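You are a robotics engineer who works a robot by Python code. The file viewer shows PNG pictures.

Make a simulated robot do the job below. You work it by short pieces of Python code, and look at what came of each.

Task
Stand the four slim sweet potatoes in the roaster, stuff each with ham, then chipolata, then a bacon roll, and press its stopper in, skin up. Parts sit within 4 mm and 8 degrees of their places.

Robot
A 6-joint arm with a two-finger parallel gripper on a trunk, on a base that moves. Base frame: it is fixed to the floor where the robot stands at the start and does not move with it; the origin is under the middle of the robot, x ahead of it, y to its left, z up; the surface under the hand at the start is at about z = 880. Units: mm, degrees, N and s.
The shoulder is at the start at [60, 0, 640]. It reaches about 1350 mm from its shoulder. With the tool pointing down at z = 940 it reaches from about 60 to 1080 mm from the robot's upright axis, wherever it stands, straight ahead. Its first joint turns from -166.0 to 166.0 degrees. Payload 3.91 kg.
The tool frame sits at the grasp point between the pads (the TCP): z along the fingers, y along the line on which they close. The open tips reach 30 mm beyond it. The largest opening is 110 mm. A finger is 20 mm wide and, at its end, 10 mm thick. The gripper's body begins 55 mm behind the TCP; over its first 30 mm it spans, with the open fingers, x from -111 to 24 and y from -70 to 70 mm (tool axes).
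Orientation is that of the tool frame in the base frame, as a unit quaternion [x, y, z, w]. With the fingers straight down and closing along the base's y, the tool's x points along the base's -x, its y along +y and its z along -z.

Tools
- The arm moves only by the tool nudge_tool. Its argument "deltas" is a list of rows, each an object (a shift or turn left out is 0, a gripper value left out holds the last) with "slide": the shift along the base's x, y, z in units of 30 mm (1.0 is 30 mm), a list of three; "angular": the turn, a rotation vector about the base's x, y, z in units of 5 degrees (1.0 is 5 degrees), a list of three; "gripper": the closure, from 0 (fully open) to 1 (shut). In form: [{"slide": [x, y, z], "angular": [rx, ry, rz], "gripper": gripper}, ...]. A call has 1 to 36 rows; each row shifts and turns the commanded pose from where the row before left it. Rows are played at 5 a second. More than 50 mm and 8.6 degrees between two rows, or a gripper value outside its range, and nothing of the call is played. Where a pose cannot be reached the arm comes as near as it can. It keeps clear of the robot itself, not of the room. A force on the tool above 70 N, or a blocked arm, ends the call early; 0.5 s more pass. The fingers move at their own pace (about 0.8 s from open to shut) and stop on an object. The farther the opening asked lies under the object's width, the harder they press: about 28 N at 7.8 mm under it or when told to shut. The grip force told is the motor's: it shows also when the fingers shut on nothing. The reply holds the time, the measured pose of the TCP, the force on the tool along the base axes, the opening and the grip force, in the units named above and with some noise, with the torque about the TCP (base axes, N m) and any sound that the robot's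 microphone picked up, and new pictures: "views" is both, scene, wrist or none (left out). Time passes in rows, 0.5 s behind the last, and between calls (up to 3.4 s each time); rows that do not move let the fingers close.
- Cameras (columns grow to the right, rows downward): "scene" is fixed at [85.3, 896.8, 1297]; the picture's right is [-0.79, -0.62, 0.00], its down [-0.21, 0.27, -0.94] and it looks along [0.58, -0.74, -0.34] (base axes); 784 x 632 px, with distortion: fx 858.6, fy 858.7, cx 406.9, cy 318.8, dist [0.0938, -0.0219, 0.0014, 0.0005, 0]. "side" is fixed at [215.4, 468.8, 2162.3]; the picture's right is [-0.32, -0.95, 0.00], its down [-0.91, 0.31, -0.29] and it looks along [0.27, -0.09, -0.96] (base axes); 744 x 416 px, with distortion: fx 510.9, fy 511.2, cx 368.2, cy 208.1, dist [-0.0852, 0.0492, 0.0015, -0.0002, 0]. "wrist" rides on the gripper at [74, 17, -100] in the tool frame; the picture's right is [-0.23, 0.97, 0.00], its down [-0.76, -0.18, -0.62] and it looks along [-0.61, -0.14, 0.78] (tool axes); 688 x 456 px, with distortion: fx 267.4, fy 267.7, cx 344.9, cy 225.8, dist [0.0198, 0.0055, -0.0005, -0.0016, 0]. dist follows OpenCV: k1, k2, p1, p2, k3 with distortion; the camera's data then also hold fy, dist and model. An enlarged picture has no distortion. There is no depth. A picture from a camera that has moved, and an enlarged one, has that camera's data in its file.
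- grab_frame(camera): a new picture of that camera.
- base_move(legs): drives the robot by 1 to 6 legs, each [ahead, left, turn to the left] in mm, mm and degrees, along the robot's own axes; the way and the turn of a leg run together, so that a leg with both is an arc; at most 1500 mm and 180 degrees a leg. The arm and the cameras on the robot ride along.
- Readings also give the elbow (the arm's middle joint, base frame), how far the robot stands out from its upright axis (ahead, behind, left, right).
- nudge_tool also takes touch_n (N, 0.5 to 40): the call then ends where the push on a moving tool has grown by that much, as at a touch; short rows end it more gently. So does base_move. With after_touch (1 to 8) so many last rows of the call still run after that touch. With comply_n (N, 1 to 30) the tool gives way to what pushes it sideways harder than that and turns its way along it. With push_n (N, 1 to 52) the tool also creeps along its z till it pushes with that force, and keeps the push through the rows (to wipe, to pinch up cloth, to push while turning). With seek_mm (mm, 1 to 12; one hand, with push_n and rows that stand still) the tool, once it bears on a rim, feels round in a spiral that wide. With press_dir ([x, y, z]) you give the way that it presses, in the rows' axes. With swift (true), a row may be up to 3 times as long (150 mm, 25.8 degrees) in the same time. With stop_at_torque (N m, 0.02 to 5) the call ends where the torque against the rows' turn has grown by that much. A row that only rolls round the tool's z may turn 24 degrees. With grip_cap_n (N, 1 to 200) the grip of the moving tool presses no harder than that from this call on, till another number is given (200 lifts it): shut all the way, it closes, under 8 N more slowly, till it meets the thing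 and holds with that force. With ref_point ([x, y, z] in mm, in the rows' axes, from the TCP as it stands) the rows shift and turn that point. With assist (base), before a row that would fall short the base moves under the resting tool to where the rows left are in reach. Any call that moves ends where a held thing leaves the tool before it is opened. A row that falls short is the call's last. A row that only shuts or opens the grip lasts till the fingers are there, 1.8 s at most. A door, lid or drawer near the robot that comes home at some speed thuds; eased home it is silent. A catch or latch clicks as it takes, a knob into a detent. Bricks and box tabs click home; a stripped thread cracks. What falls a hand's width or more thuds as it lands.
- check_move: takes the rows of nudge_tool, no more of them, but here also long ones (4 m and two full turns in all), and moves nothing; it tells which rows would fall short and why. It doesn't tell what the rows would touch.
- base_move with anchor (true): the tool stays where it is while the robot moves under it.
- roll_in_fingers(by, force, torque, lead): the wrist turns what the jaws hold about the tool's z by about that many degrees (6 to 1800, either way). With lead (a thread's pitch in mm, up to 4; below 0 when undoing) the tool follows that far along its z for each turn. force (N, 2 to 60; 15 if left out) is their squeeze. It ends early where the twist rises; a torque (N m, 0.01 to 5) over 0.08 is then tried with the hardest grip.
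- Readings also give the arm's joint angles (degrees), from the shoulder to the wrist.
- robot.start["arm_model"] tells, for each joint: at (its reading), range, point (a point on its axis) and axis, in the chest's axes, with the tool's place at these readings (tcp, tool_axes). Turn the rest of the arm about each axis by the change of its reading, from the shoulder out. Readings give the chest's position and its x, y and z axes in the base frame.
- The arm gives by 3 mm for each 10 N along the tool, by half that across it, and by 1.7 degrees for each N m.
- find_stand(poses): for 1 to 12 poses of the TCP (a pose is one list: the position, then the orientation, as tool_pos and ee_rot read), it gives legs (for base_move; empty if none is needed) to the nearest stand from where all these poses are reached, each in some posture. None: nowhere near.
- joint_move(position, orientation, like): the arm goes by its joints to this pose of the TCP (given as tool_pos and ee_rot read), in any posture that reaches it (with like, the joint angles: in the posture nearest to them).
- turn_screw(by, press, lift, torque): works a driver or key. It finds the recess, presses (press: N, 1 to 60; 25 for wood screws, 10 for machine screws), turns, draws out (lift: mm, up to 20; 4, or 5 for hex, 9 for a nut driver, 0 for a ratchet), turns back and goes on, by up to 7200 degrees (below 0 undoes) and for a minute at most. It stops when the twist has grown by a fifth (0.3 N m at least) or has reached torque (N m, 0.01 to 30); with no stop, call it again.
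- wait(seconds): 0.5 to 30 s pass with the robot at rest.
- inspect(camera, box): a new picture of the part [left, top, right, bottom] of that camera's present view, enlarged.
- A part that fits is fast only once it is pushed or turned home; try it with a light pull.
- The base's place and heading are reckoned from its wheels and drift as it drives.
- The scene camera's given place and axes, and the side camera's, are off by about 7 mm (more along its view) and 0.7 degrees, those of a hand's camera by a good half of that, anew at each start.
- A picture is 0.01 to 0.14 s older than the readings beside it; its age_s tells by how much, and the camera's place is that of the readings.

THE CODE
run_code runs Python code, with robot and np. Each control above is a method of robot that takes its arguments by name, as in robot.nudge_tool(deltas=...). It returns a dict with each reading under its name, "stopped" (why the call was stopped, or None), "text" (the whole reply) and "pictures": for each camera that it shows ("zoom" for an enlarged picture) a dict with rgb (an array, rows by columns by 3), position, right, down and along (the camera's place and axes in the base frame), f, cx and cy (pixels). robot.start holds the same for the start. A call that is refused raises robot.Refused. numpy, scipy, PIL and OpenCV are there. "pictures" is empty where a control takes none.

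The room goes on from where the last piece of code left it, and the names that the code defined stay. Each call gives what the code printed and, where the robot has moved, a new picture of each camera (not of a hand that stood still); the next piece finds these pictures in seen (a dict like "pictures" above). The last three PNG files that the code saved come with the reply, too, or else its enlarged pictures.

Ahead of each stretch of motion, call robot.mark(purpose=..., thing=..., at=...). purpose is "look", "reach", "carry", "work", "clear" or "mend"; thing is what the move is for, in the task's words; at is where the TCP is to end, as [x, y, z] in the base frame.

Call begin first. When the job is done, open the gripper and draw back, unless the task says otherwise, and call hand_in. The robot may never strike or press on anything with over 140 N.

Request:
begin()

```text
The code runs in /workdir/runs/start0.
clock: 0.0
tool_pos: [647.9, 196.8, 1180.5]
ee_rot: [-0.001, 1.0, 0.0, -0.001]
force: [0.0, 0.8, 1.2]
moment: [-0.01, 0.0, 0.0]
gripper_width: 110.2
grasp_force: 0.1
joint angles: [-18.5, 4.2, 0.0, 73.6, 0.0, 102.0, 18.5]
elbow: [144.2, 29.5, 1228.6]
robot x, y, heading: [-2.0, 0.9, 0.0]
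stands out: [768.0, 305.0, 305.0, 305.0]
chest position: [62.1, -0.4, 639.6]
chest axes: [[1.0, 0.0, -0.0032], [0.0, 1.0, -0.0008], [0.0032, 0.0008, 1.0]]
at 0 s; pictures: scene, wrist, side
```

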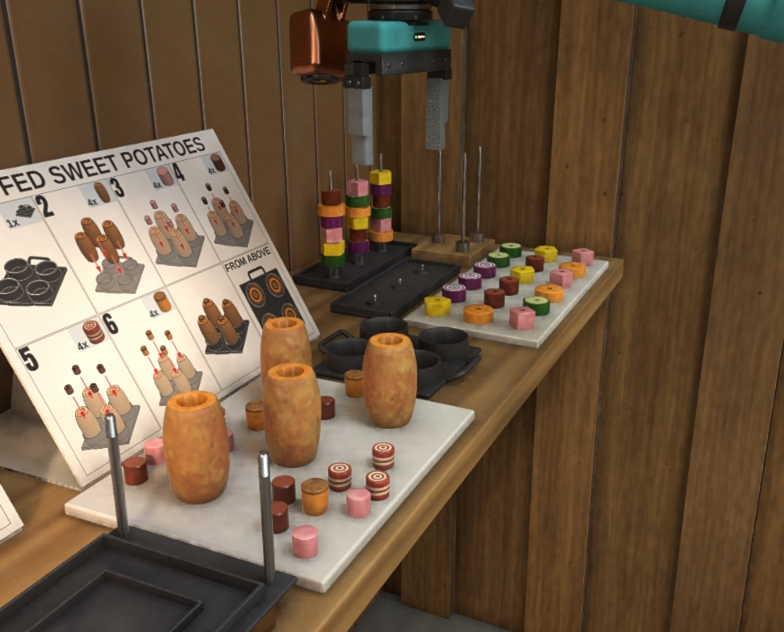

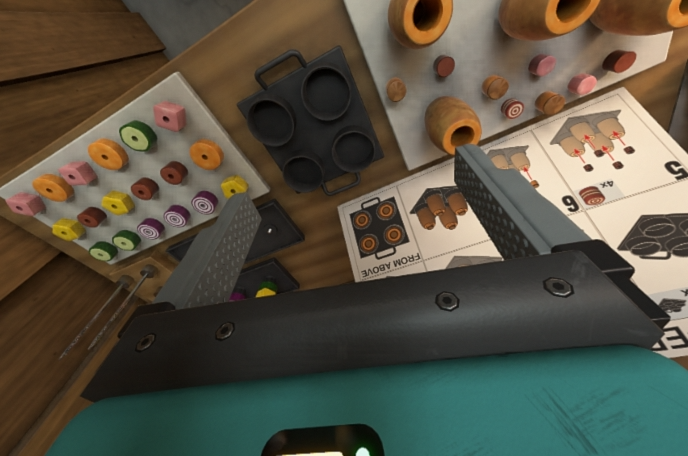

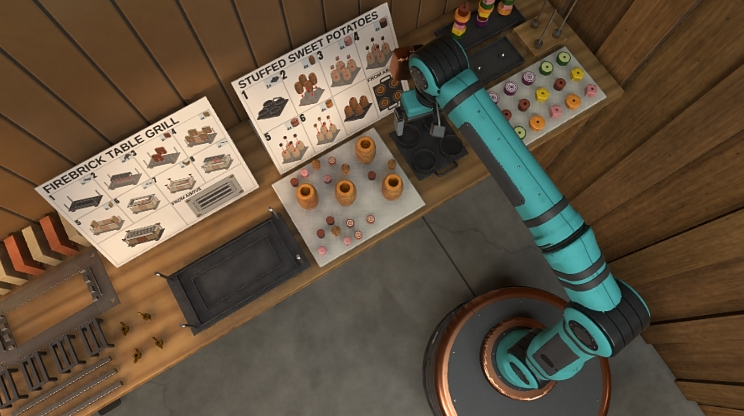

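```python
import json
from PIL import Image
print(robot.start.keys())
print(robot.start['arm_model'])
for k,p in robot.start['pictures'].items():
    print(k,{a:b for a,b in p.items() if a!='rgb'})
def sv(p,n): Image.fromarray(p['rgb'] if isinstance(p,dict) else p).save(n)
Z={}
def zoom(cam,box,n):
    r=robot.inspect(camera=cam,box=box); p=r['pictures']['zoom']; Z[n]=p; sv(p,n+'.png'); print(n,p['rgb'].shape,{a:b for a,b in p.items() if a!='rgb'}); return p
zoom('scene',[0,120,330,480],'card')
zoom('scene',[100,300,500,590],'sb')
zoom('side',[270,110,480,270],'tb')
```

```text
dict_keys(['stopped', 'text', 'clock', 'tool_pos', 'ee_rot', 'force', 'moment', 'gripper_width', 'grasp_force', 'joint angles', 'elbow', 'robot x, y, heading', 'stands out', 'chest position', 'chest axes', 'pictures', 'arm_model'])
{'at': [-18.52, 4.25, 0.0, 73.65, -0.04, 101.98, 18.52], 'range': [[-164.0, 164.0], [-84.0, 118.0], [0.0, 0.0], [2.0, 147.0], [-164.0, 164.0], [-115.0, 115.0], [-172.0, 172.0]], 'point': [[-1.6, -0.4, -149.3], [-2.0, -0.5, 0.7], [9.9, 3.6, 178.1], [81.4, 27.7, 588.7], [234.3, 78.9, 671.2], [579.1, 194.4, 750.4], [579.4, 194.5, 680.4]], 'axis': [[0.0032, 0.0008, -1.0], [-0.3177, 0.9482, -0.0003], [0.0, 0.0, 0.0], [-0.3177, 0.9482, -0.0003], [0.9265, 0.3104, 0.2129], [-0.3175, 0.9483, -0.001], [0.0055, 0.0007, -1.0]], 'slides': [False, False, False, False, False, False, False], 'tcp': [580.2, 194.6, 545.4], 'tool_axes': [[-1.0, 0.0, -0.0055], [0.0, 1.0, 0.0007], [0.0055, 0.0007, -1.0]]}
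scene {'position': array([  85.3,  896.8, 1297. ]), 'right': array([-0.7854, -0.619 ,  0.    ]), 'down': array([-0.2135,  0.2709, -0.9386]), 'along': array([ 0.581 , -0.7372, -0.345 ]), 'f': 858.6, 'cx': 406.9, 'cy': 318.8, 'fy': 858.7, 'dist': array([ 0.0938, -0.0219,  0.0014,  0.0005,  0.    ]), 'model': 'radial', 'age_s': 0.142}
wrist {'position': array([ 574.6,  214.5, 1281.7]), 'right': array([2.271e-01, 9.738e-01, 2.000e-04]), 'down': array([ 0.7616, -0.1778,  0.6233]), 'along': array([ 0.6071, -0.1413, -0.782 ]), 'f': 267.4, 'cx': 344.9, 'cy': 225.8, 'fy': 267.7, 'dist': array([ 0.0198,  0.0055, -0.0005, -0.0016,  0.    ]), 'model': 'radial', 'age_s': 0.11}
side {'position': array([ 215.4,  468.8, 2162.3]), 'right': array([-0.3191, -0.9477,  0.    ]), 'down': array([-0.9083,  0.3058, -0.2855]), 'along': array([ 0.2706, -0.0911, -0.9584]), 'f': 510.9, 'cx': 368.2, 'cy': 208.1, 'fy': 511.2, 'dist': array([-0.0852,  0.0492,  0.0015, -0.0002,  0.    ]), 'model': 'radial', 'age_s': 0.124}
card (636, 784, 3) {'position': array([  85.3,  896.8, 1297. ]), 'right': array([-0.7854, -0.619 ,  0.    ]), 'down': array([-0.2135,  0.2709, -0.9386]), 'along': array([ 0.581 , -0.7372, -0.345 ]), 'f': 1524.4, 'cx': 711.0, 'cy': 351.3, 'age_s': 0.142}
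sb (636, 784, 3) {'position': array([  85.3,  896.8, 1297. ]), 'right': array([-0.7854, -0.619 ,  0.    ]), 'down': array([-0.2135,  0.2709, -0.9386]), 'along': array([ 0.581 , -0.7372, -0.345 ]), 'f': 1697.4, 'cx': 600.0, 'cy': 71.6, 'age_s': 0.142}
tb (417, 744, 3) {'position': array([ 215.4,  468.8, 2162.3]), 'right': array([-0.3191, -0.9477,  0.    ]), 'down': array([-0.9083,  0.3058, -0.2855]), 'along': array([ 0.2706, -0.0911, -0.9584]), 'f': 1322.8, 'cx': 354.0, 'cy': 256.0, 'age_s': 0.124}
at 0 s; pictures: card.png, sb.png, tb.png
```

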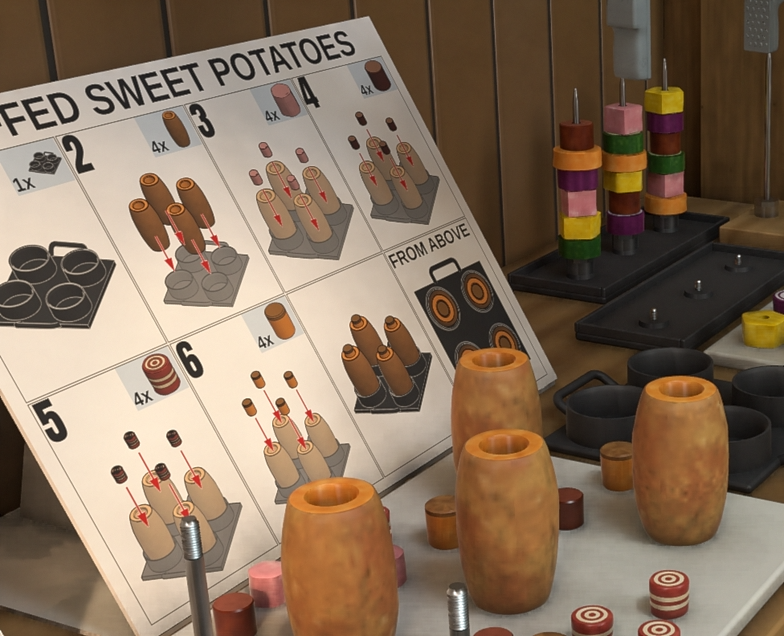

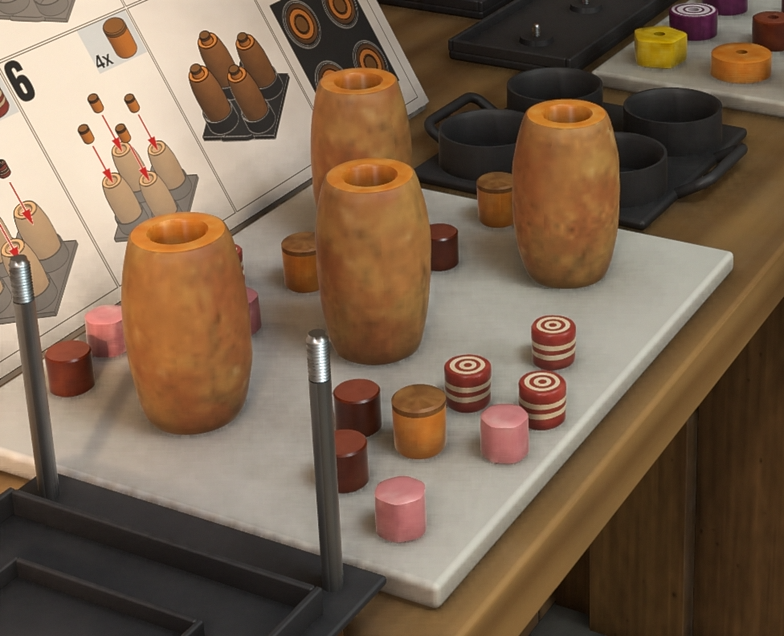

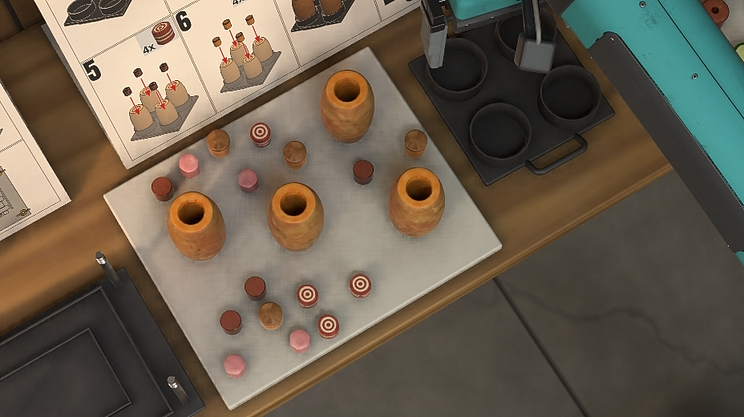

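```python
zoom('side',[230,0,410,170],'card2')
zoom('side',[280,135,370,215],'t1')
zoom('side',[300,195,390,265],'t2')
```

```text
card2 (417, 744, 3) {'position': array([ 215.4,  468.8, 2162.3]), 'right': array([-0.3191, -0.9477,  0.    ]), 'down': array([-0.9083,  0.3058, -0.2855]), 'along': array([ 0.2706, -0.0911, -0.9584]), 'f': 1223.4, 'cx': 489.8, 'cy': 508.1, 'age_s': 0.124}
t1 (417, 744, 3) {'position': array([ 215.4,  468.8, 2162.3]), 'right': array([-0.3191, -0.9477,  0.    ]), 'down': array([-0.9083,  0.3058, -0.2855]), 'along': array([ 0.2706, -0.0911, -0.9584]), 'f': 2651.1, 'cx': 597.2, 'cy': 380.9, 'age_s': 0.124}
t2 (417, 744, 3) {'position': array([ 215.4,  468.8, 2162.3]), 'right': array([-0.3191, -0.9477,  0.    ]), 'down': array([-0.9083,  0.3058, -0.2855]), 'along': array([ 0.2706, -0.0911, -0.9584]), 'f': 3037.1, 'cx': 510.1, 'cy': 78.1, 'age_s': 0.124}
at 0 s; pictures: card2.png, t1.png, t2.png
```

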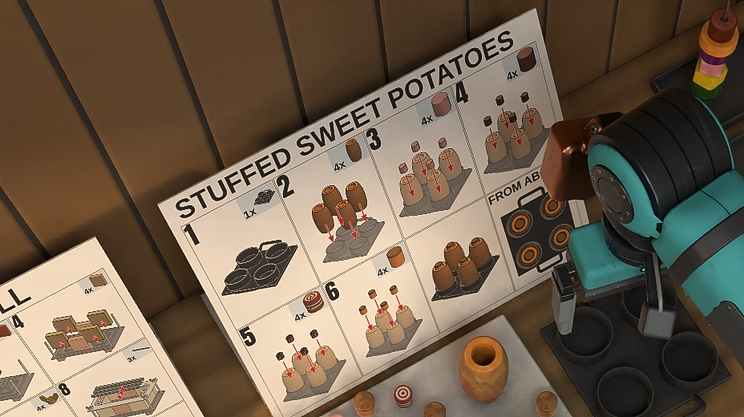

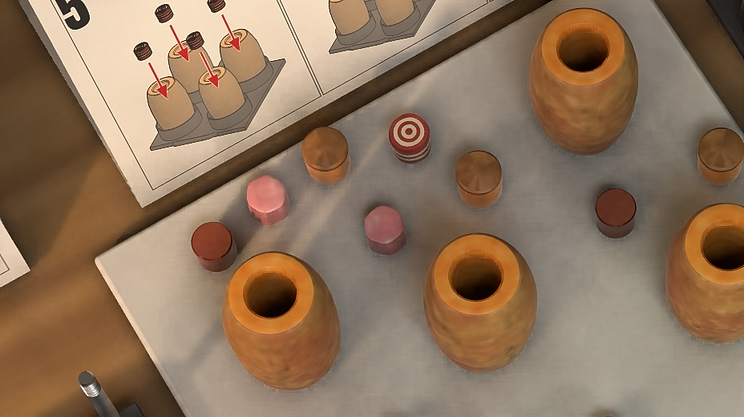

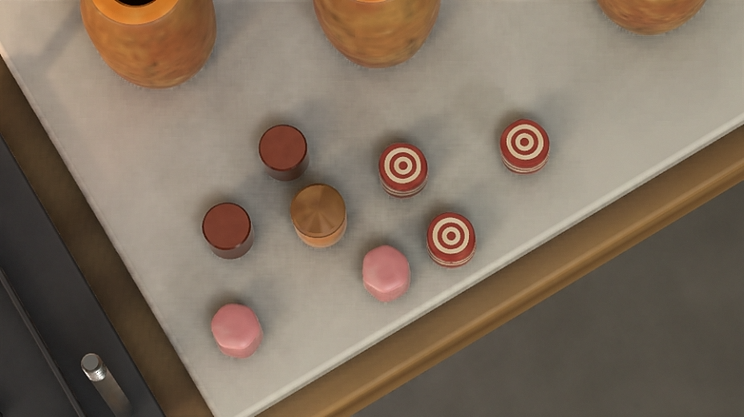

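```python
zoom('side',[345,110,470,210],'t3')
zoom('wrist',[225,35,405,205],'w1')
zoom('wrist',[370,0,688,170],'w2')
```

```text
t3 (417, 744, 3) {'position': array([ 215.4,  468.8, 2162.3]), 'right': array([-0.3191, -0.9477,  0.    ]), 'down': array([-0.9083,  0.3058, -0.2855]), 'along': array([ 0.2706, -0.0911, -0.9584]), 'f': 2115.5, 'cx': 207.9, 'cy': 409.1, 'age_s': 0.124}
w1 (452, 688, 3) {'position': array([ 574.6,  214.5, 1281.7]), 'right': array([2.271e-01, 9.738e-01, 2.000e-04]), 'down': array([ 0.7616, -0.1778,  0.6233]), 'along': array([ 0.6071, -0.1413, -0.782 ]), 'f': 721.9, 'cx': 423.6, 'cy': 507.9, 'age_s': 0.11}
w2 (452, 688, 3) {'position': array([ 574.6,  214.5, 1281.7]), 'right': array([2.271e-01, 9.738e-01, 2.000e-04]), 'down': array([ 0.7616, -0.1778,  0.6233]), 'along': array([ 0.6071, -0.1413, -0.782 ]), 'f': 602.5, 'cx': -56.4, 'cy': 515.3, 'age_s': 0.11}
at 0 s; pictures: t3.png, w1.png, w2.png
```

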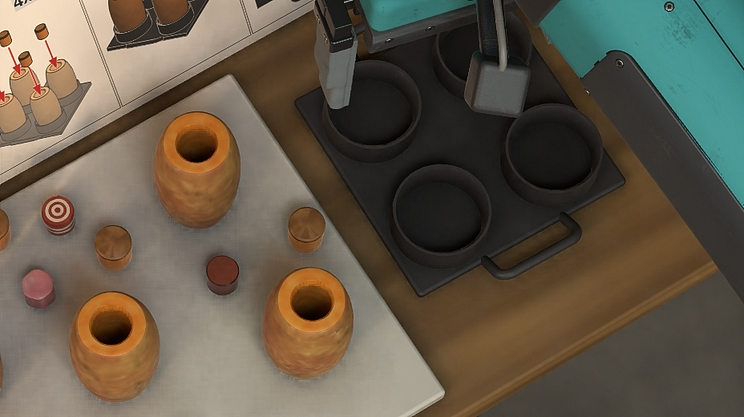

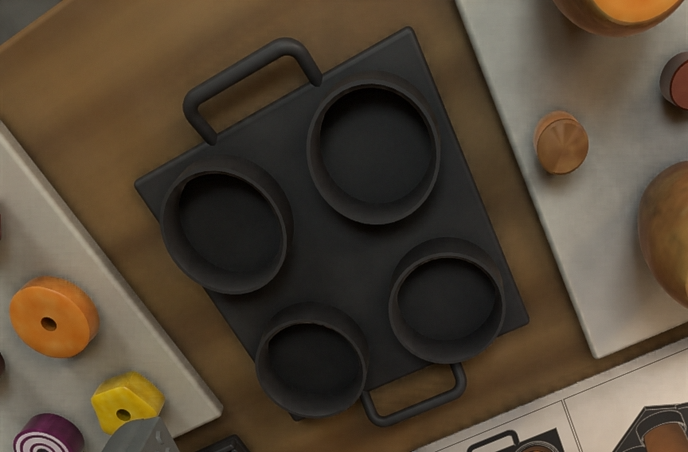

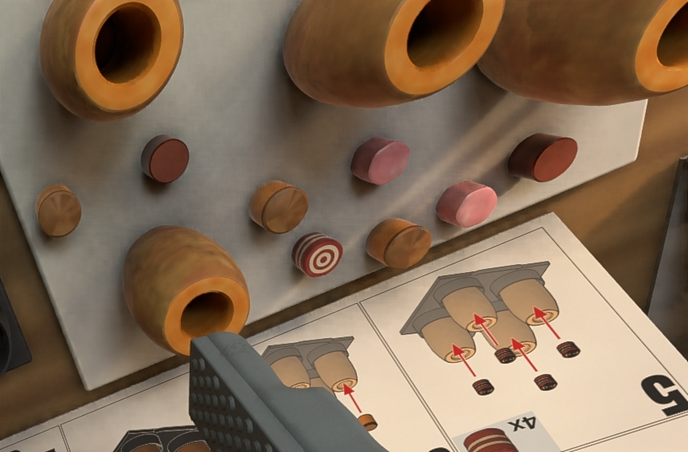

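```python
zoom('scene',[300,300,500,440],'s1')
zoom('scene',[250,420,420,580],'s2')
zoom('scene',[110,370,300,520],'s3')
```

```text
s1 (636, 784, 3) {'position': array([  85.3,  896.8, 1297. ]), 'right': array([-0.7854, -0.619 ,  0.    ]), 'down': array([-0.2135,  0.2709, -0.9386]), 'along': array([ 0.581 , -0.7372, -0.345 ]), 'f': 3369.7, 'cx': 419.0, 'cy': 117.7, 'age_s': 0.142}
s2 (636, 784, 3) {'position': array([  85.3,  896.8, 1297. ]), 'right': array([-0.7854, -0.619 ,  0.    ]), 'down': array([-0.2135,  0.2709, -0.9386]), 'along': array([ 0.581 , -0.7372, -0.345 ]), 'f': 3457.5, 'cx': 680.3, 'cy': -405.6, 'age_s': 0.142}
s3 (636, 784, 3) {'position': array([  85.3,  896.8, 1297. ]), 'right': array([-0.7854, -0.619 ,  0.    ]), 'down': array([-0.2135,  0.2709, -0.9386]), 'along': array([ 0.581 , -0.7372, -0.345 ]), 'f': 3587.8, 'cx': 1227.7, 'cy': -204.7, 'age_s': 0.142}
at 0 s; pictures: s1.png, s2.png, s3.png
```

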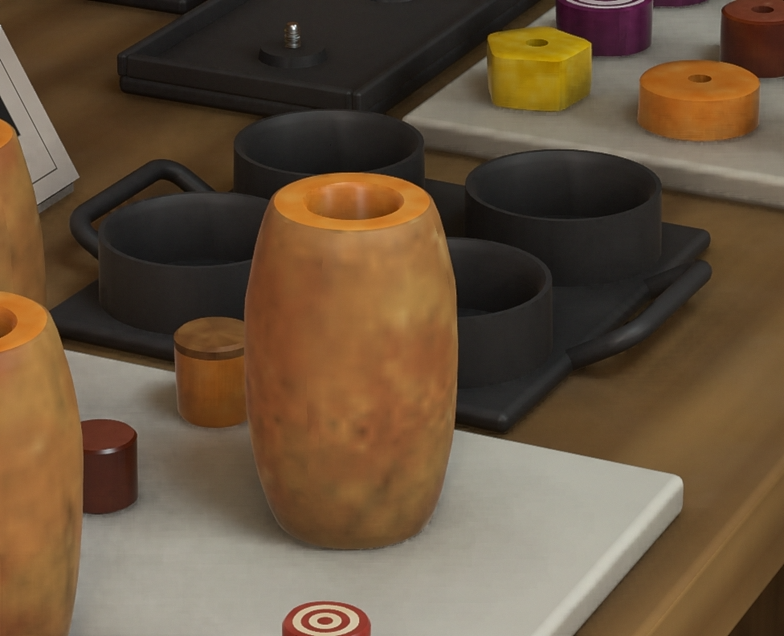

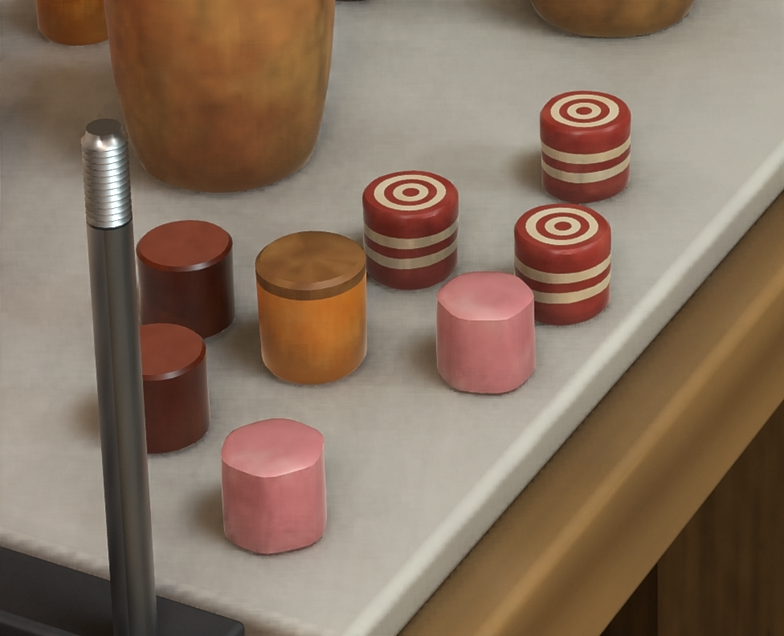

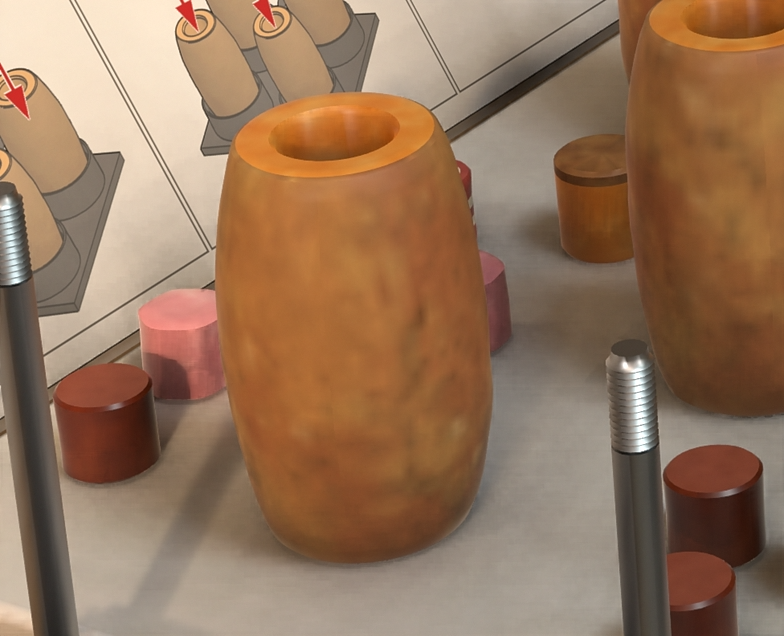

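```python
import cv2
from scipy.spatial.transform import Rotation as Rot
from scipy.optimize import least_squares
np.set_printoptions(precision=2,suppress=True,linewidth=160)
def camR(p):
    R=np.array([p['right'],p['down'],p['along']],float)
    u,s,vt=np.linalg.svd(R); return u@vt
def Kd(p):
    K=np.array([[p['f'],0,p['cx']],[0,p.get('fy',p['f']),p['cy']],[0,0,1.]])
    d=np.array(p.get('dist',np.zeros(5)),float) if p.get('dist') is not None else np.zeros(5)
    return K,d
def proj(p,X):
    X=np.atleast_2d(np.array(X,float)); Y=(X-p['position'])@camR(p).T
    K,d=Kd(p); x=Y[:,0]/Y[:,2]; y=Y[:,1]/Y[:,2]; r2=x*x+y*y
    k=1+d[0]*r2+d[1]*r2*r2+d[4]*r2**3
    xd=x*k+2*d[2]*x*y+d[3]*(r2+2*x*x); yd=y*k+d[2]*(r2+2*y*y)+2*d[3]*x*y
    return np.c_[K[0,0]*xd+K[0,2],K[1,1]*yd+K[1,2]]
def ray(p,uv):
    K,d=Kd(p); n=cv2.undistortPoints(np.array([[uv]],float),K,d)[0,0]
    v=camR(p).T@np.array([n[0],n[1],1]); return np.array(p['position'],float),v/np.linalg.norm(v)
def onz(p,uv,z):
    o,v=ray(p,uv); return o+v*(z-o[2])/v[2]
def tri(obs):
    A=np.zeros((3,3));b=np.zeros(3);rs=[ray(p,uv) for p,uv in obs]
    for o,v in rs:
        M=np.eye(3)-np.outer(v,v);A+=M;b+=M@o
    X=np.linalg.solve(A,b)
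    return X,np.array([np.linalg.norm((np.eye(3)-np.outer(v,v))@(X-o)) for o,v in rs])
O={
'P1':[('t3',(312,299)),('s1',(352,201)),('w2',(130,43))],
'P2':[('t1',(583,47)),('sb',(358,81)),('w2',(207,316))],
'P3':[('t1',(475,274)),('sb',(370,175))],
'P4':[('t1',(270,293)),('s3',(335,134))],
'H1':[('t2',(236,326)),('s2',(273,446))],
'H2':[('t2',(386,268)),('s2',(486,295))],
'H3':[('t1',(383,225)),('w2',(388,162))],
'H4':[('t1',(266,194)),('w2',(475,205)),('s3',(184,310))],
'C1':[('t2',(226,226)),('s2',(159,349))],
'C2':[('t2',(283,147)),('s2',(185,244))],
'C3':[('t1',(616,207)),('w2',(170,160)),('s1',(103,435))],
'C4':[('t1',(212,241)),('w2',(553,158)),('s3',(104,386))],
'B1':[('t2',(451,236)),('s2',(562,226))],
'B2':[('t2',(403,166)),('s2',(411,192))],
'B3':[('t2',(524,142)),('s2',(586,110))],
'B4':[('t1',(409,132)),('w2',(322,259))],
'S1':[('t2',(319,209)),('s2',(311,260))],
'S2':[('t3',(307,223)),('s1',(213,334)),('w1',(563,147))],
'S3':[('t1',(478,172)),('w2',(285,210)),('s3',(599,156))],
'S4':[('t1',(325,148)),('w2',(407,247))],
'bc1':[('t3',(444,394)),('s1',(681,479))],
'bc2':[('t3',(230,76)),('w1',(595,356))],
'bc3':[('t1',(96,259)),('w2',(637,159))],
'R1':[('t3',(441,209)),('w1',(373,154)),('s1',(449,276))],
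'R2':[('t3',(553,147)),('w1',(224,232)),('s1',(563,184))],
'R3':[('t3',(372,103)),('w1',(446,308)),('s1',(199,229))],
'R4':[('w1',(310,368)),('s1',(329,143))],
}
for k,v in O.items():
    X,r=tri([(Z[n],uv) for n,uv in v]); print(k,X,r)
zoom('scene',[330,70,470,180],'sg')
zoom('side',[385,90,465,150],'tg')
zoom('wrist',[150,120,570,320],'wg')
```

```text
P1 [592.82 280.9  983.  ] [4.09 1.73 3.91]
P2 [709.42 313.58 983.93] [3.85 2.53 4.34]
P3 [617.52 394.2  979.62] [0.04 0.04]
P4 [639.3  488.38 979.41] [0.04 0.04]
H1 [503.4  493.84 908.65] [0.45 0.45]
H2 [507.23 426.42 908.42] [0.58 0.58]
H3 [675.87 426.16 924.82] [0.74 0.74]
H4 [712.2  479.84 914.18] [3.63 3.49 2.83]
C1 [545.43 484.78 909.54] [0.09 0.09]
C2 [571.4  451.74 908.89] [0.34 0.34]
C3 [650.89 315.83 913.58] [3.66 4.24 2.35]
C4 [696.44 512.25 914.98] [3.45 3.51 3.01]
B1 [511.61 396.15 909.31] [0.76 0.76]
B2 [547.14 405.89 909.45] [0.64 0.64]
B3 [540.59 353.47 909.61] [0.52 0.52]
B4 [717.94 399.14 927.32] [0.7 0.7]
S1 [539.29 445.61 913.98] [0.54 0.54]
S2 [663.4  256.1  917.61] [3.89 1.2  3.66]
S3 [688.93 376.06 918.99] [3.68 3.58 2.13]
S4 [720.81 441.55 931.46] [0.11 0.11]
bc1 [538.23 204.66 889.48] [1.66 1.66]
bc2 [774.89 265.39 916.54] [0.04 0.04]
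bc3 [710.28 567.04 907.7 ] [0.23 0.23]
R1 [647.96 169.66 909.65] [2.72 3.16 0.79]
R2 [666.24  86.13 908.16] [2.81 3.03 0.3 ]
R3 [730.82 187.05 909.8 ] [3.45 3.44 0.83]
R4 [747.66 106.5  909.77] [1.66 1.66]
sg (636, 784, 3) {'position': array([  85.3,  896.8, 1297. ]), 'right': array([-0.79, -0.62,  0.  ]), 'down': array([-0.21,  0.27, -0.94]), 'along': array([ 0.58, -0.74, -0.34]), 'f': 4818.9, 'cx': 430.6, 'cy': 1400.3, 'age_s': 0.142}
tg (417, 744, 3) {'position': array([ 215.4,  468.8, 2162.3]), 'right': array([-0.32, -0.95,  0.  ]), 'down': array([-0.91,  0.31, -0.29]), 'along': array([ 0.27, -0.09, -0.96]), 'f': 3495.6, 'cx': -19.6, 'cy': 814.6, 'age_s': 0.124}
wg (452, 688, 3) {'position': array([ 574.6,  214.5, 1281.7]), 'right': array([0.23, 0.97, 0.  ]), 'down': array([ 0.76, -0.18,  0.62]), 'along': array([ 0.61, -0.14, -0.78]), 'f': 443.9, 'cx': 318.7, 'cy': 235.4, 'age_s': 0.11}
at 0 s; pictures: sg.png, tg.png, wg.png
```

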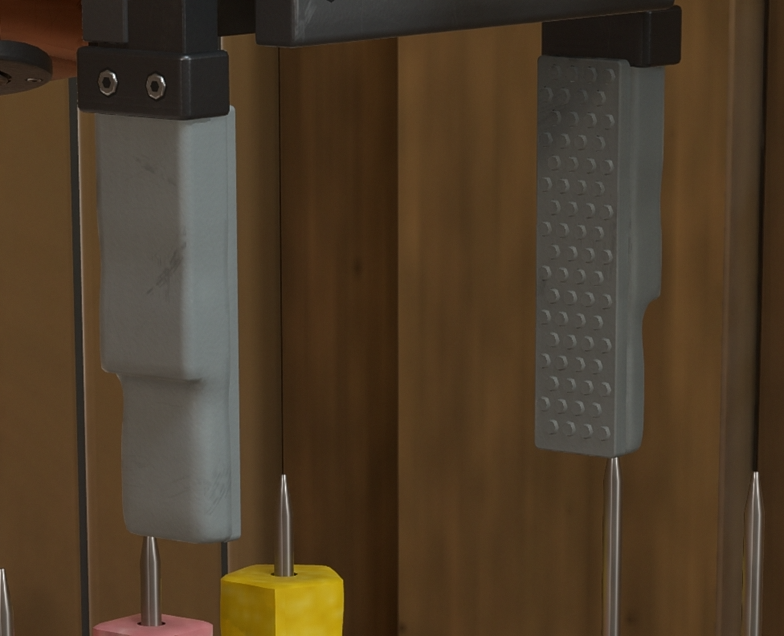

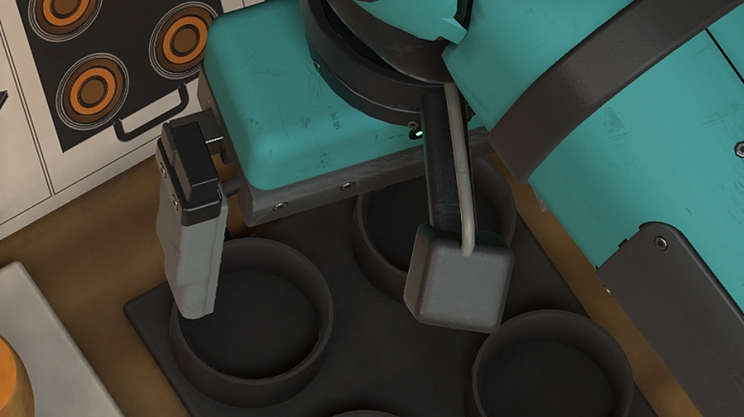

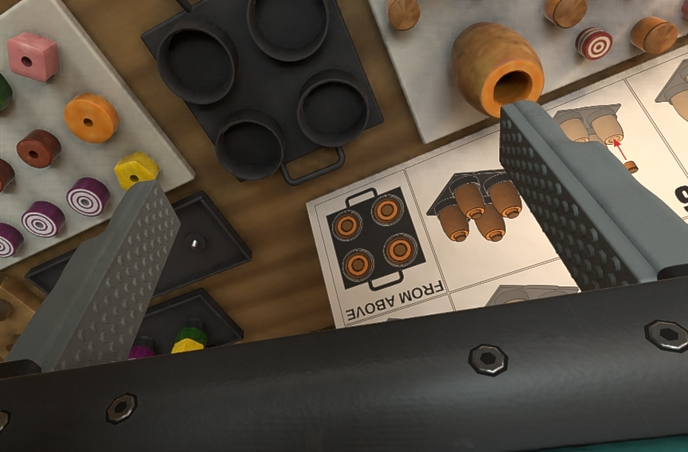

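```python
st=robot.start
T0=np.array(st['tool_pos']);R0=Rot.from_quat(st['ee_rot'])
for n in ['wg','sg','tg']:
    print(n)
    for q in [(10,55,30),(-10,55,30),(10,-55,30),(-10,-55,30),(10,65,30)]:
        print(q,proj(Z[n],T0+R0.apply(q))[0])
def zq(cam,c,w,n=None):
    W,H={'scene':(784,632),'side':(744,416),'wrist':(688,456)}[cam]
    h=w*H/W
    l=min(max(0,c[0]-w/2),W-w);t=min(max(0,c[1]-h/2),H-h)
    r=robot.inspect(camera=cam,box=[int(l),int(t),int(l+w),int(t+h)]);p=r['pictures']['zoom']
    if n: Z[n]=p
    return p
for n,c in [('wl',(245,215)),('wr',(470,170))]:
    sv(zq('wrist',c,120,n),n+'.png')
sv(zq('scene',(225,325),130,'cf'),'cf.png')
print(st['text'])
```

```text
wg
(10, 55, 30) [484.33 103.47]
(-10, 55, 30) [484.45 159.97]
(10, -55, 30) [153.05 174.99]
(-10, -55, 30) [177.81 220.75]
(10, 65, 30) [518.28  96.13]
sg
(10, 55, 30) [233.66 517.15]
(-10, 55, 30) [148.02 505.39]
(10, -55, 30) [603.49 439.46]
(-10, -55, 30) [520.68 429.67]
(10, 65, 30) [196.49 524.96]
tg
(10, 55, 30) [205.  304.4]
(-10, 55, 30) [183.66 249.73]
(10, -55, 30) [529.93 202.82]
(-10, -55, 30) [507.21 149.14]
(10, 65, 30) [175.17 313.73]
clock: 0.0
tool_pos: [647.9, 196.8, 1180.5]
ee_rot: [-0.001, 1.0, 0.0, -0.001]
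force: [0.0, 0.8, 1.2]
moment: [-0.01, 0.0, 0.0]
gripper_width: 110.2
grasp_force: 0.1
joint angles: [-18.5, 4.2, 0.0, 73.6, 0.0, 102.0, 18.5]
elbow: [144.2, 29.5, 1228.6]
robot x, y, heading: [-2.0, 0.9, 0.0]
stands out: [768.0, 305.0, 305.0, 305.0]
chest position: [62.1, -0.4, 639.6]
chest axes: [[1.0, 0.0, -0.0032], [0.0, 1.0, -0.0008], [0.0032, 0.0008, 1.0]]
at 0 s; pictures: wl.png, wr.png, cf.png
```

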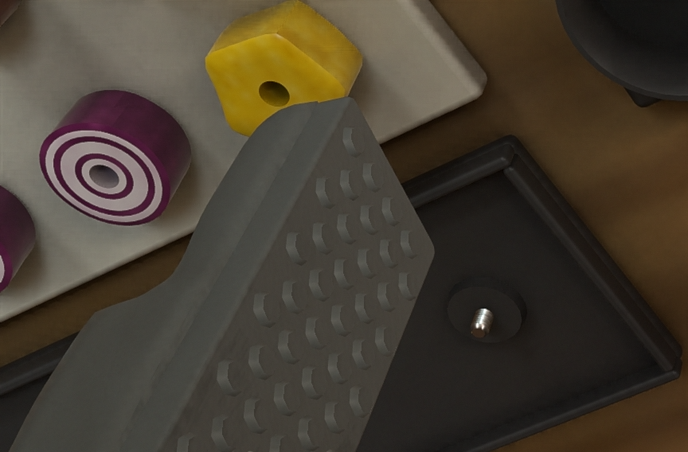

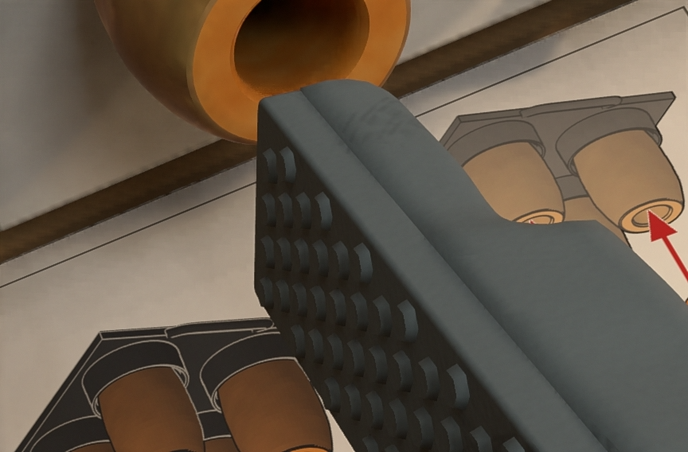

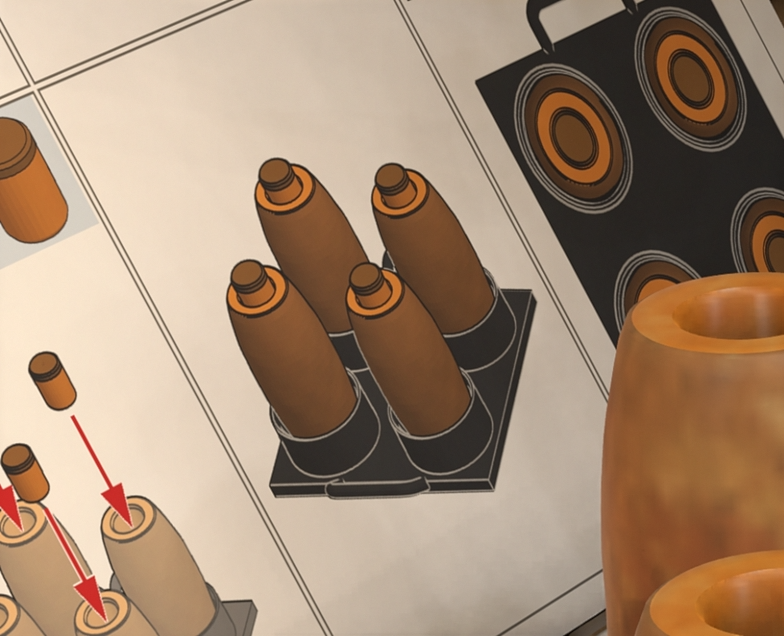

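```python
# camera corrections: per camera 6 values in the camera's own axes (shift mm, rot deg)
CC={'scene':np.zeros(6),'side':np.zeros(6),'wrist':np.zeros(6)}
def which(p):
    if np.linalg.norm(np.array(p['position'])-[85.3,896.8,1297])<1: return 'scene'
    if np.linalg.norm(np.array(p['position'])-[215.4,468.8,2162.3])<1: return 'side'
    return 'wrist'
def cor(p,C=None):
    c=(C or CC)[which(p)]; R=camR(p); q={k:v for k,v in p.items()}
    q['position']=np.array(p['position'])+R.T@c[:3]
    Rn=Rot.from_rotvec(np.radians(c[3:])).as_matrix().T@R
    q['right'],q['down'],q['along']=Rn; return q
O['card1']=[('t1',(142,207)),('w2',(554,211))]
O['rc1']=[('t3',(419,294)),('w1',(410,28)),('s1',(503,418))]
O['rc2']=[('t3',(624,181)),('w1',(136,184)),('s1',(708,231))]
O['rc3']=[('t3',(294,101)),('w1',(527,322))]
O['yel']=[('wl',(274,93)),('s1',(537,43))]
O['or']=[('w1',(48,323)),('s1',(700,78))]
KN=[('wl',(351,97),(10,-55,30)),('wl',(437,252),(-10,-55,30)),('wr',(259,99),(10,55,30)),('wr',(255,296),(-10,55,30)),
    ('sg',(241,539),(10,55,30)),('sg',(616,457),(10,-55,30)),('sg',(535,448),(-10,-55,30)),('tg',(214,314),(10,55,30))]
KN=[(n,uv,T0+R0.apply(q)) for n,uv,q in KN]
GROUP=lambda k: k[0] if (k[0] in 'PHCBSRQ' and len(k)==2) else (k[:2] if k[:2] in('bc','rc') else None)
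BASEF={'scene':858.6,'side':510.9,'wrist':267.4}
def ba():
    keys=list(O); X0=np.array([tri([(cor(Z[n]),uv) for n,uv in O[k]])[0] for k in keys])
    def f(x):
        C={'scene':x[:6],'side':x[6:12],'wrist':x[12:18]}; X=x[18:].reshape(-1,3); r=[]
        r+=list(x[:6]/[5,5,8,.5,.5,.5])+list(x[6:12]/[5,5,8,.5,.5,.5])+list(x[12:18]/[3,3,4,.3,.3,.3])
        cc={}
        def g(n):
            if n not in cc: cc[n]=cor(Z[n],C)
            return cc[n]
        for k,P in zip(keys,X):
            for n,uv in O[k]:
                s=max(1.0,0.3*Z[n]['f']/BASEF[which(Z[n])]); r+=list((proj(g(n),P)[0]-uv)/s)
        for n,uv,P in KN:
            s=0.6*Z[n]['f']/np.linalg.norm(P-Z[n]['position']); r+=list((proj(g(n),P)[0]-uv)/s)
        for G in set(map(GROUP,keys))-{None}:
            z=np.array([P[2] for k,P in zip(keys,X) if GROUP(k)==G]); r+=list((z-z.mean())/0.2)
        return np.array(r)
    s=least_squares(f,np.r_[CC['scene'],CC['side'],CC['wrist'],X0.ravel()],loss='soft_l1')
    x=s.x; CC.update({'scene':x[:6],'side':x[6:12],'wrist':x[12:18]})
    sd=np.sqrt(np.diag(np.linalg.inv(s.jac.T@s.jac)))
    print(CC,sd[:18],np.sqrt(np.mean(s.fun**2)))
    return dict(zip(keys,x[18:].reshape(-1,3))),dict(zip(keys,sd[18:].reshape(-1,3)))
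W,SD=ba()
for k in W: print(k,W[k],SD[k],[ (proj(cor(Z[n]),W[k])[0]-uv).round(1).tolist() for n,uv in O[k]])
```

```text
{'scene': array([ 1.56, -7.06,  5.08, -0.16, -0.22, -0.08]), 'side': array([ 0.48, -0.72,  9.61,  0.12, -0.1 , -0.35]), 'wrist': array([-2.62, -3.12,  4.14, -0.6 , -0.12,  0.07])} [2.78 1.93 5.43 0.11 0.17 0.12 3.18 4.02 6.59 0.19 0.16 0.18 0.56 0.73 0.71 0.24 0.16 0.16] 0.5251309979852757
P1 [595.67 279.42 985.15] [0.77 0.7  1.27] [[-1.4, 1.6], [0.0, -0.1], [-0.4, 0.2]]
P2 [711.73 312.03 985.14] [1.11 0.89 1.29] [[-0.8, 0.7], [-0.1, -0.2], [-0.5, -0.0]]
P3 [618.18 394.67 985.12] [1.17 1.32 1.29] [[1.1, 0.7], [-0.5, -0.2]]
P4 [639.1  488.09 985.11] [1.38 1.75 1.29] [[0.8, 0.8], [-0.3, -0.3]]
H1 [505.41 492.49 914.31] [1.44 1.82 1.79] [[-0.1, -0.6], [0.1, 0.2]]
H2 [509.28 425.93 914.3 ] [1.3  1.51 1.78] [[-0.2, -0.1], [0.1, -0.0]]
H3 [681.95 425.96 914.28] [1.36 1.53 1.79] [[0.7, -0.5], [0.3, -0.0]]
H4 [715.54 477.   914.3 ] [1.6  1.79 1.78] [[0.0, 0.4], [0.5, 1.0], [0.4, 0.2]]
C1 [546.92 483.32 914.97] [1.35 1.77 1.77] [[2.2, 0.2], [-0.3, 0.2]]
C2 [572.47 451.46 914.93] [1.27 1.61 1.76] [[0.0, 0.5], [-0.1, -0.2]]
C3 [653.94 313.35 914.96] [1.16 1.1  1.75] [[0.6, 0.7], [-1.9, -1.0], [-1.7, -0.2]]
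C4 [699.8  509.1  914.92] [1.59 1.96 1.77] [[0.5, 0.3], [0.5, 0.5], [0.2, 0.0]]
B1 [513.76 396.11 915.26] [1.28 1.37 1.76] [[-0.7, -0.3], [0.2, -0.1]]
B2 [548.96 405.83 915.27] [1.25 1.4  1.76] [[-0.3, -0.3], [0.1, 0.1]]
B3 [542.62 353.7  915.28] [1.16 1.21 1.76] [[0.7, 0.1], [-0.2, 0.1]]
B4 [725.29 399.29 915.26] [1.5  1.41 1.77] [[0.2, -1.0], [0.1, -0.3]]
S1 [540.8  445.28 920.01] [1.27 1.56 1.69] [[-0.6, 0.1], [0.1, -0.2]]
S2 [666.3  254.9  920.05] [1.05 0.79 1.68] [[-1.1, -0.1], [0.8, 0.4], [0.2, 0.5]]
S3 [692.22 373.69 920.02] [1.28 1.23 1.69] [[-0.7, -0.9], [0.6, 0.5], [0.8, 0.3]]
S4 [727.6  442.11 920.03] [1.52 1.63 1.7 ] [[0.1, 0.3], [0.1, 0.1]]
bc1 [540.98 207.51 895.85] [1.22 1.48 1.99] [[-2.1, -0.5], [0.5, -0.3]]
bc2 [787.81 263.76 895.87] [1.84 1.03 2.01] [[0.6, -0.5], [0.4, -0.2]]
bc3 [716.85 568.99 895.92] [1.85 2.6  2.01] [[-2.4, -0.1], [-0.7, -0.5]]
R1 [650.55 169.34 913.13] [1.01 0.87 1.72] [[1.0, 0.5], [-0.5, -0.1], [-0.9, 0.7]]
R2 [668.17  87.94 913.07] [1.12 1.15 1.72] [[-0.2, 0.7], [-0.0, 0.3], [0.1, -0.0]]
R3 [732.83 186.98 913.05] [1.42 0.96 1.72] [[-0.1, 0.9], [0.8, 1.4], [0.8, -0.1]]
R4 [749.4  105.46 913.04] [1.53 1.29 1.72] [[0.9, 0.3], [0.7, -0.3]]
card1 [737.69 538.77 891.91] [1.89 2.34 2.42] [[-0.0, -0.0], [-0.0, -0.0]]
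rc1 [609.05 197.19 890.01] [1.   0.83 1.87] [[0.3, -0.1], [-0.0, -0.4], [-0.4, -0.4]]
rc2 [641.12  45.69 890.09] [1.16 1.43 1.88] [[-0.5, -1.0], [-1.6, -0.4], [-0.6, 1.0]]
rc3 [760.62 228.63 890.04] [1.65 0.99 1.88] [[0.8, -0.9], [0.5, -0.3]]
yel [751.74 -10.38 915.51] [1.85 2.09 1.93] [[-0.8, -0.5], [-0.6, -0.0]]
or [691.6  -23.86 912.07] [1.52 2.02 1.9 ] [[0.1, 0.1], [0.1, -0.0]]
at 0 s; pictures: none, as the robot has not moved
```

```python
from scipy.ndimage import map_coordinates, gaussian_filter
def circ(c,r,n=72,a=None):
    a=np.linspace(0,2*np.pi,n,endpoint=False) if a is None else a
    return np.c_[c[0]+r*np.cos(a),c[1]+r*np.sin(a),np.full(len(a),c[2])]
def ortho(p,c,half,s=8,corr=True):
    # plan view on plane z=c[2]; picture up = +x, left = +y
    q=cor(p) if corr else p; n=int(2*half*s); g=(np.arange(n)-(n-1)/2)/s
    Y,X=np.meshgrid(c[1]-g,c[0]-g); uv=proj(q,np.c_[X.ravel(),Y.ravel(),np.full(n*n,c[2])]).astype(np.float32).reshape(n,n,2)
    return cv2.remap(np.ascontiguousarray(p['rgb']),uv[...,0],uv[...,1],cv2.INTER_CUBIC)
def grid(im,half,s,step=5,col=(0,255,255)):
    im=im.copy();n=im.shape[0];o=im.copy()
    for k in np.arange(-(half//step)*step,half+.1,step):
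        t=int(round((n-1)/2+k*s)); c=(0,255,0) if k==0 else col
        cv2.line(o,(t,0),(t,n),c,1);cv2.line(o,(0,t),(n,t),c,1)
    return cv2.addWeighted(im,.7,o,.3,0)
def width(n,uv1,uv2,P):
    q=cor(Z[n]);o,a=ray(q,uv1);o,b=ray(q,uv2)
    return np.linalg.norm(P-o)*np.arccos(a@b)
def axd(n,uv,P):
    o,v=ray(cor(Z[n]),uv); h=v[:2]/np.linalg.norm(v[:2]); d=P[:2]-o[:2]; t=(d@h)/np.linalg.norm(v[:2]); return round(h[0]*d[1]-h[1]*d[0],2),round(o[2]+t*v[2],1)
print('P1 belly',axd('s1',(245,365),W['P1']),axd('s1',(457,365),W['P1']))
print('P1 top',axd('s1',(273,203),W['P1']),axd('s1',(431,201),W['P1']),'hole',axd('s1',(302,201),W['P1']),axd('s1',(403,201),W['P1']))
print('P4 belly',axd('s3',(218,350),W['P4']),axd('s3',(490,340),W['P4']))
print('P1 bottom front',onz(cor(Z['s1']),(350,549),896)-W['P1'],onz(cor(Z['s3']),(372,563),896)-W['P4'])
for k,a,b,c in [('H1',(222,490),(326,490),(275,553)),('H2',(437,335),(535,335),(486,393)),('S1',(258,320),(367,320),(314,383)),('S1',(255,268),(366,264),(314,383)),('B2',(364,230),(458,230),(411,289)),('B3',(541,150),(631,150),(586,201)),('C2',(138,270),(234,270),(188,337))]:
    print(k,axd('s2',a,W[k]),axd('s2',b,W[k]),np.linalg.norm((onz(cor(Z['s2']),c,896)-W[k])[:2]))
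print('card top',tri([(cor(Z['card']),(369,17)),(cor(Z['card2']),(535,9))]),'card bottom',tri([(cor(Z['card']),(555,379)),(cor(Z['wg']),(335,330))]))
print('posts',tri([(cor(Z['s2']),(104,128)),(cor(Z['t2']),(92,362))]),tri([(cor(Z['sb']),(19,259)),(cor(Z['t1']),(86,378))]))
ims=[grid(ortho(Z[n],W[k],40,4),40,4) for n,k in [('w1','R1'),('w1','R2'),('w1','R3'),('w1','R4'),('t3','R1'),('t3','R2'),('t3','R3'),('s1','R4')]]
ims=[np.clip(i*2.2,0,255).astype(np.uint8) for i in ims]
sv(np.vstack([np.hstack(ims[:4]),np.hstack(ims[4:])]),'a.png')
ims=[grid(ortho(Z[n],W[k],25,7),25,7) for n,k in [('w2','P1'),('w2','P2'),('t3','P1'),('t1','P2'),('t1','P3'),('t1','P4')]]
sv(np.vstack([np.hstack(ims[:3]),np.hstack(ims[3:])]),'b.png')
```

```text
P1 belly (np.float64(-27.91), np.float64(940.3)) (np.float64(26.78), np.float64(939.7))
P1 top (np.float64(-20.03), np.float64(985.0)) (np.float64(20.02), np.float64(985.2)) hole (np.float64(-12.68), np.float64(985.3)) (np.float64(12.92), np.float64(985.1))
P4 belly (np.float64(-27.14), np.float64(940.2)) (np.float64(27.34), np.float64(934.5))
P1 bottom front [-10.84  14.92 -89.15] [-14.66  11.63 -89.11]
H1 (np.float64(-10.23), np.float64(905.4)) (np.float64(9.83), np.float64(903.5)) 8.725404739172642
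H2 (np.float64(-10.43), np.float64(905.2)) (np.float64(10.05), np.float64(904.3)) 8.424222055124226
S1 (np.float64(-11.61), np.float64(906.5)) (np.float64(11.18), np.float64(904.7)) 9.202740784892034
S1 (np.float64(-11.7), np.float64(919.0)) (np.float64(11.39), np.float64(918.3)) 9.202740784892034
B2 (np.float64(-10.58), np.float64(906.4)) (np.float64(10.05), np.float64(905.3)) 8.475732557399715
B3 (np.float64(-10.42), np.float64(905.2)) (np.float64(10.31), np.float64(904.8)) 7.69990206168731
C2 (np.float64(-10.22), np.float64(909.6)) (np.float64(10.09), np.float64(907.6)) 6.555042459198424
card top (array([ 976.64,  170.23, 1145.64]), array([0.28, 0.28])) card bottom (array([904.11, 126.18, 923.21]), array([66.55, 66.55]))
posts (array([ 485.84,  546.64, 1014.43]), array([0.05, 0.05])) (array([ 616.16,  577.31, 1014.35]), array([0.18, 0.18]))
at 0 s; pictures: a.png, b.png
```

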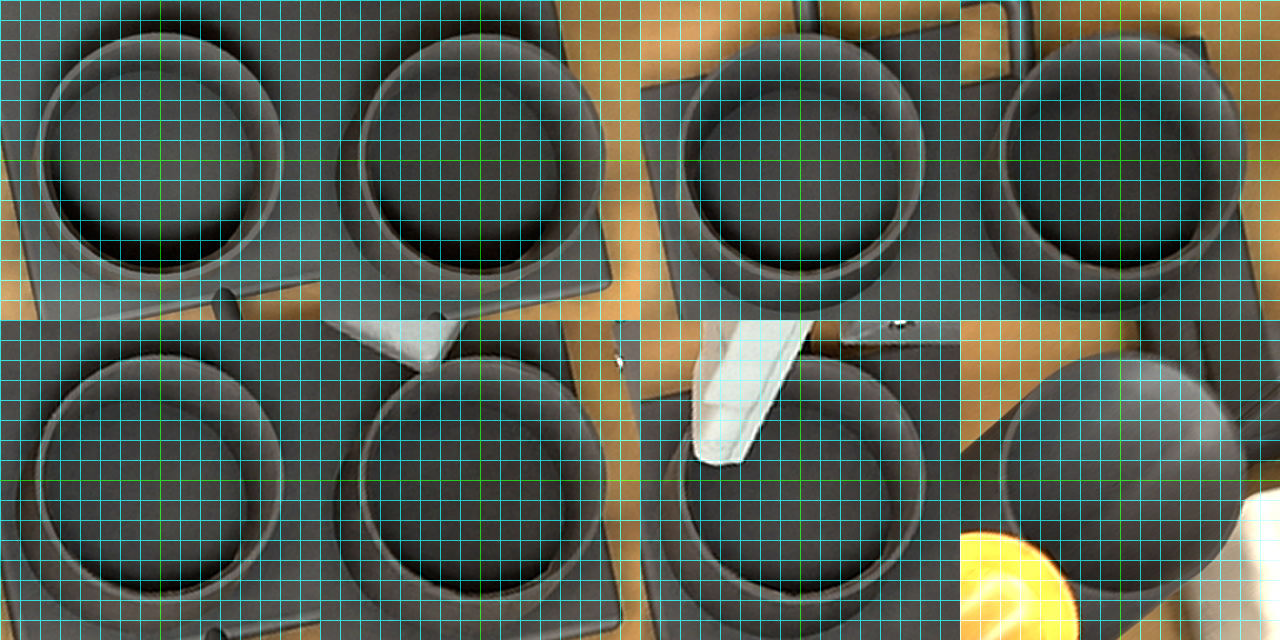

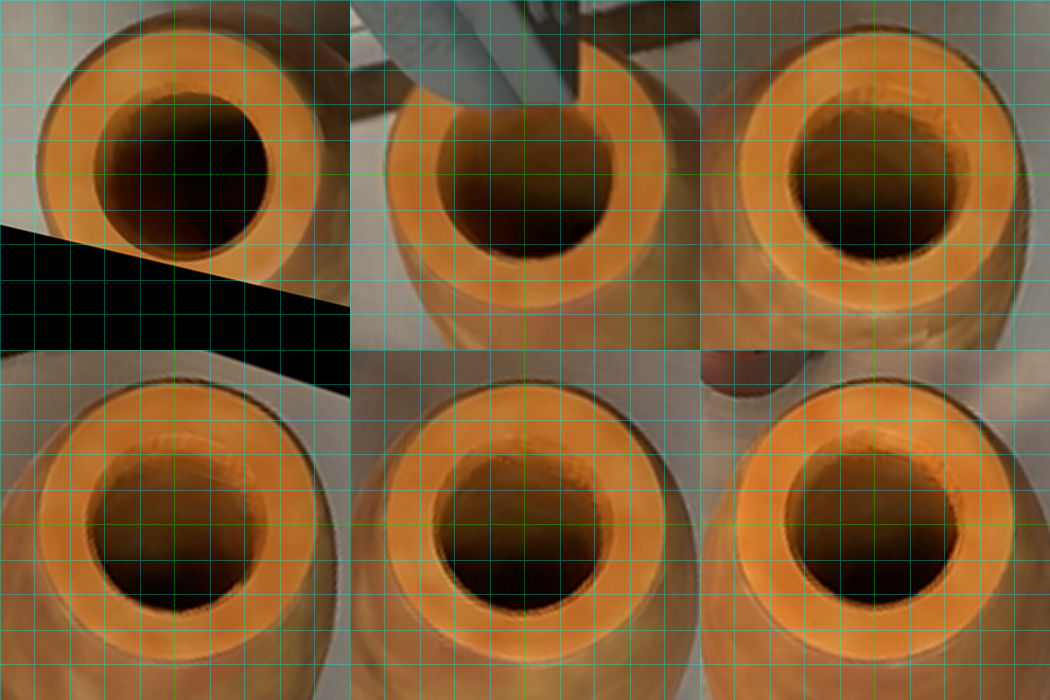

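```python
print('skewer1',tri([(cor(Z['card']),(577,125)),(cor(Z['card2']),(724,20))]))
for uv in [(582,279),(623,254),(665,232)]: print(onz(cor(Z['card']),uv,890))
print('tip',axd('card',(576,88),onz(cor(Z['card']),(582,277),890)))
p=zq('scene',(385,90),230,'hand'); im=p['rgb'].copy(); q=cor(p)
def box(im,q,lo,hi,col,T=T0,R=R0):
    import itertools
    V=np.array(list(itertools.product(*zip(lo,hi))),float); uv=proj(q,T+R.apply(V))
    for i in range(8):
        for j in range(i):
            if (V[i]!=V[j]).sum()==1: cv2.line(im,tuple(map(int,uv[i])),tuple(map(int,uv[j])),col,1)
box(im,q,(-24,-70,-85),(24,70,-55),(255,255,0)); box(im,q,(-111,-25,-115),(-60,25,-55),(0,255,0)); box(im,q,(59,2,-115),(89,32,-85),(255,0,255))
sv(im,'a.png')
p=zq('side',(420,85),200,'hand2'); im=p['rgb'].copy(); q=cor(p)
box(im,q,(-24,-70,-85),(24,70,-55),(255,255,0)); box(im,q,(-111,-25,-115),(-60,25,-55),(0,255,0)); box(im,q,(59,2,-115),(89,32,-85),(255,0,255))
sv(im,'b.png')
```

```text
skewer1 (array([ 987.41,  -55.36, 1028.09]), array([0.15, 0.15]))
[985.24 -53.18 890.  ]
[1008.1  -133.94  890.  ]
[1025.77 -216.12  890.  ]
tip (np.float64(-0.15), np.float64(1059.5))
at 0 s; pictures: a.png, b.png
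```

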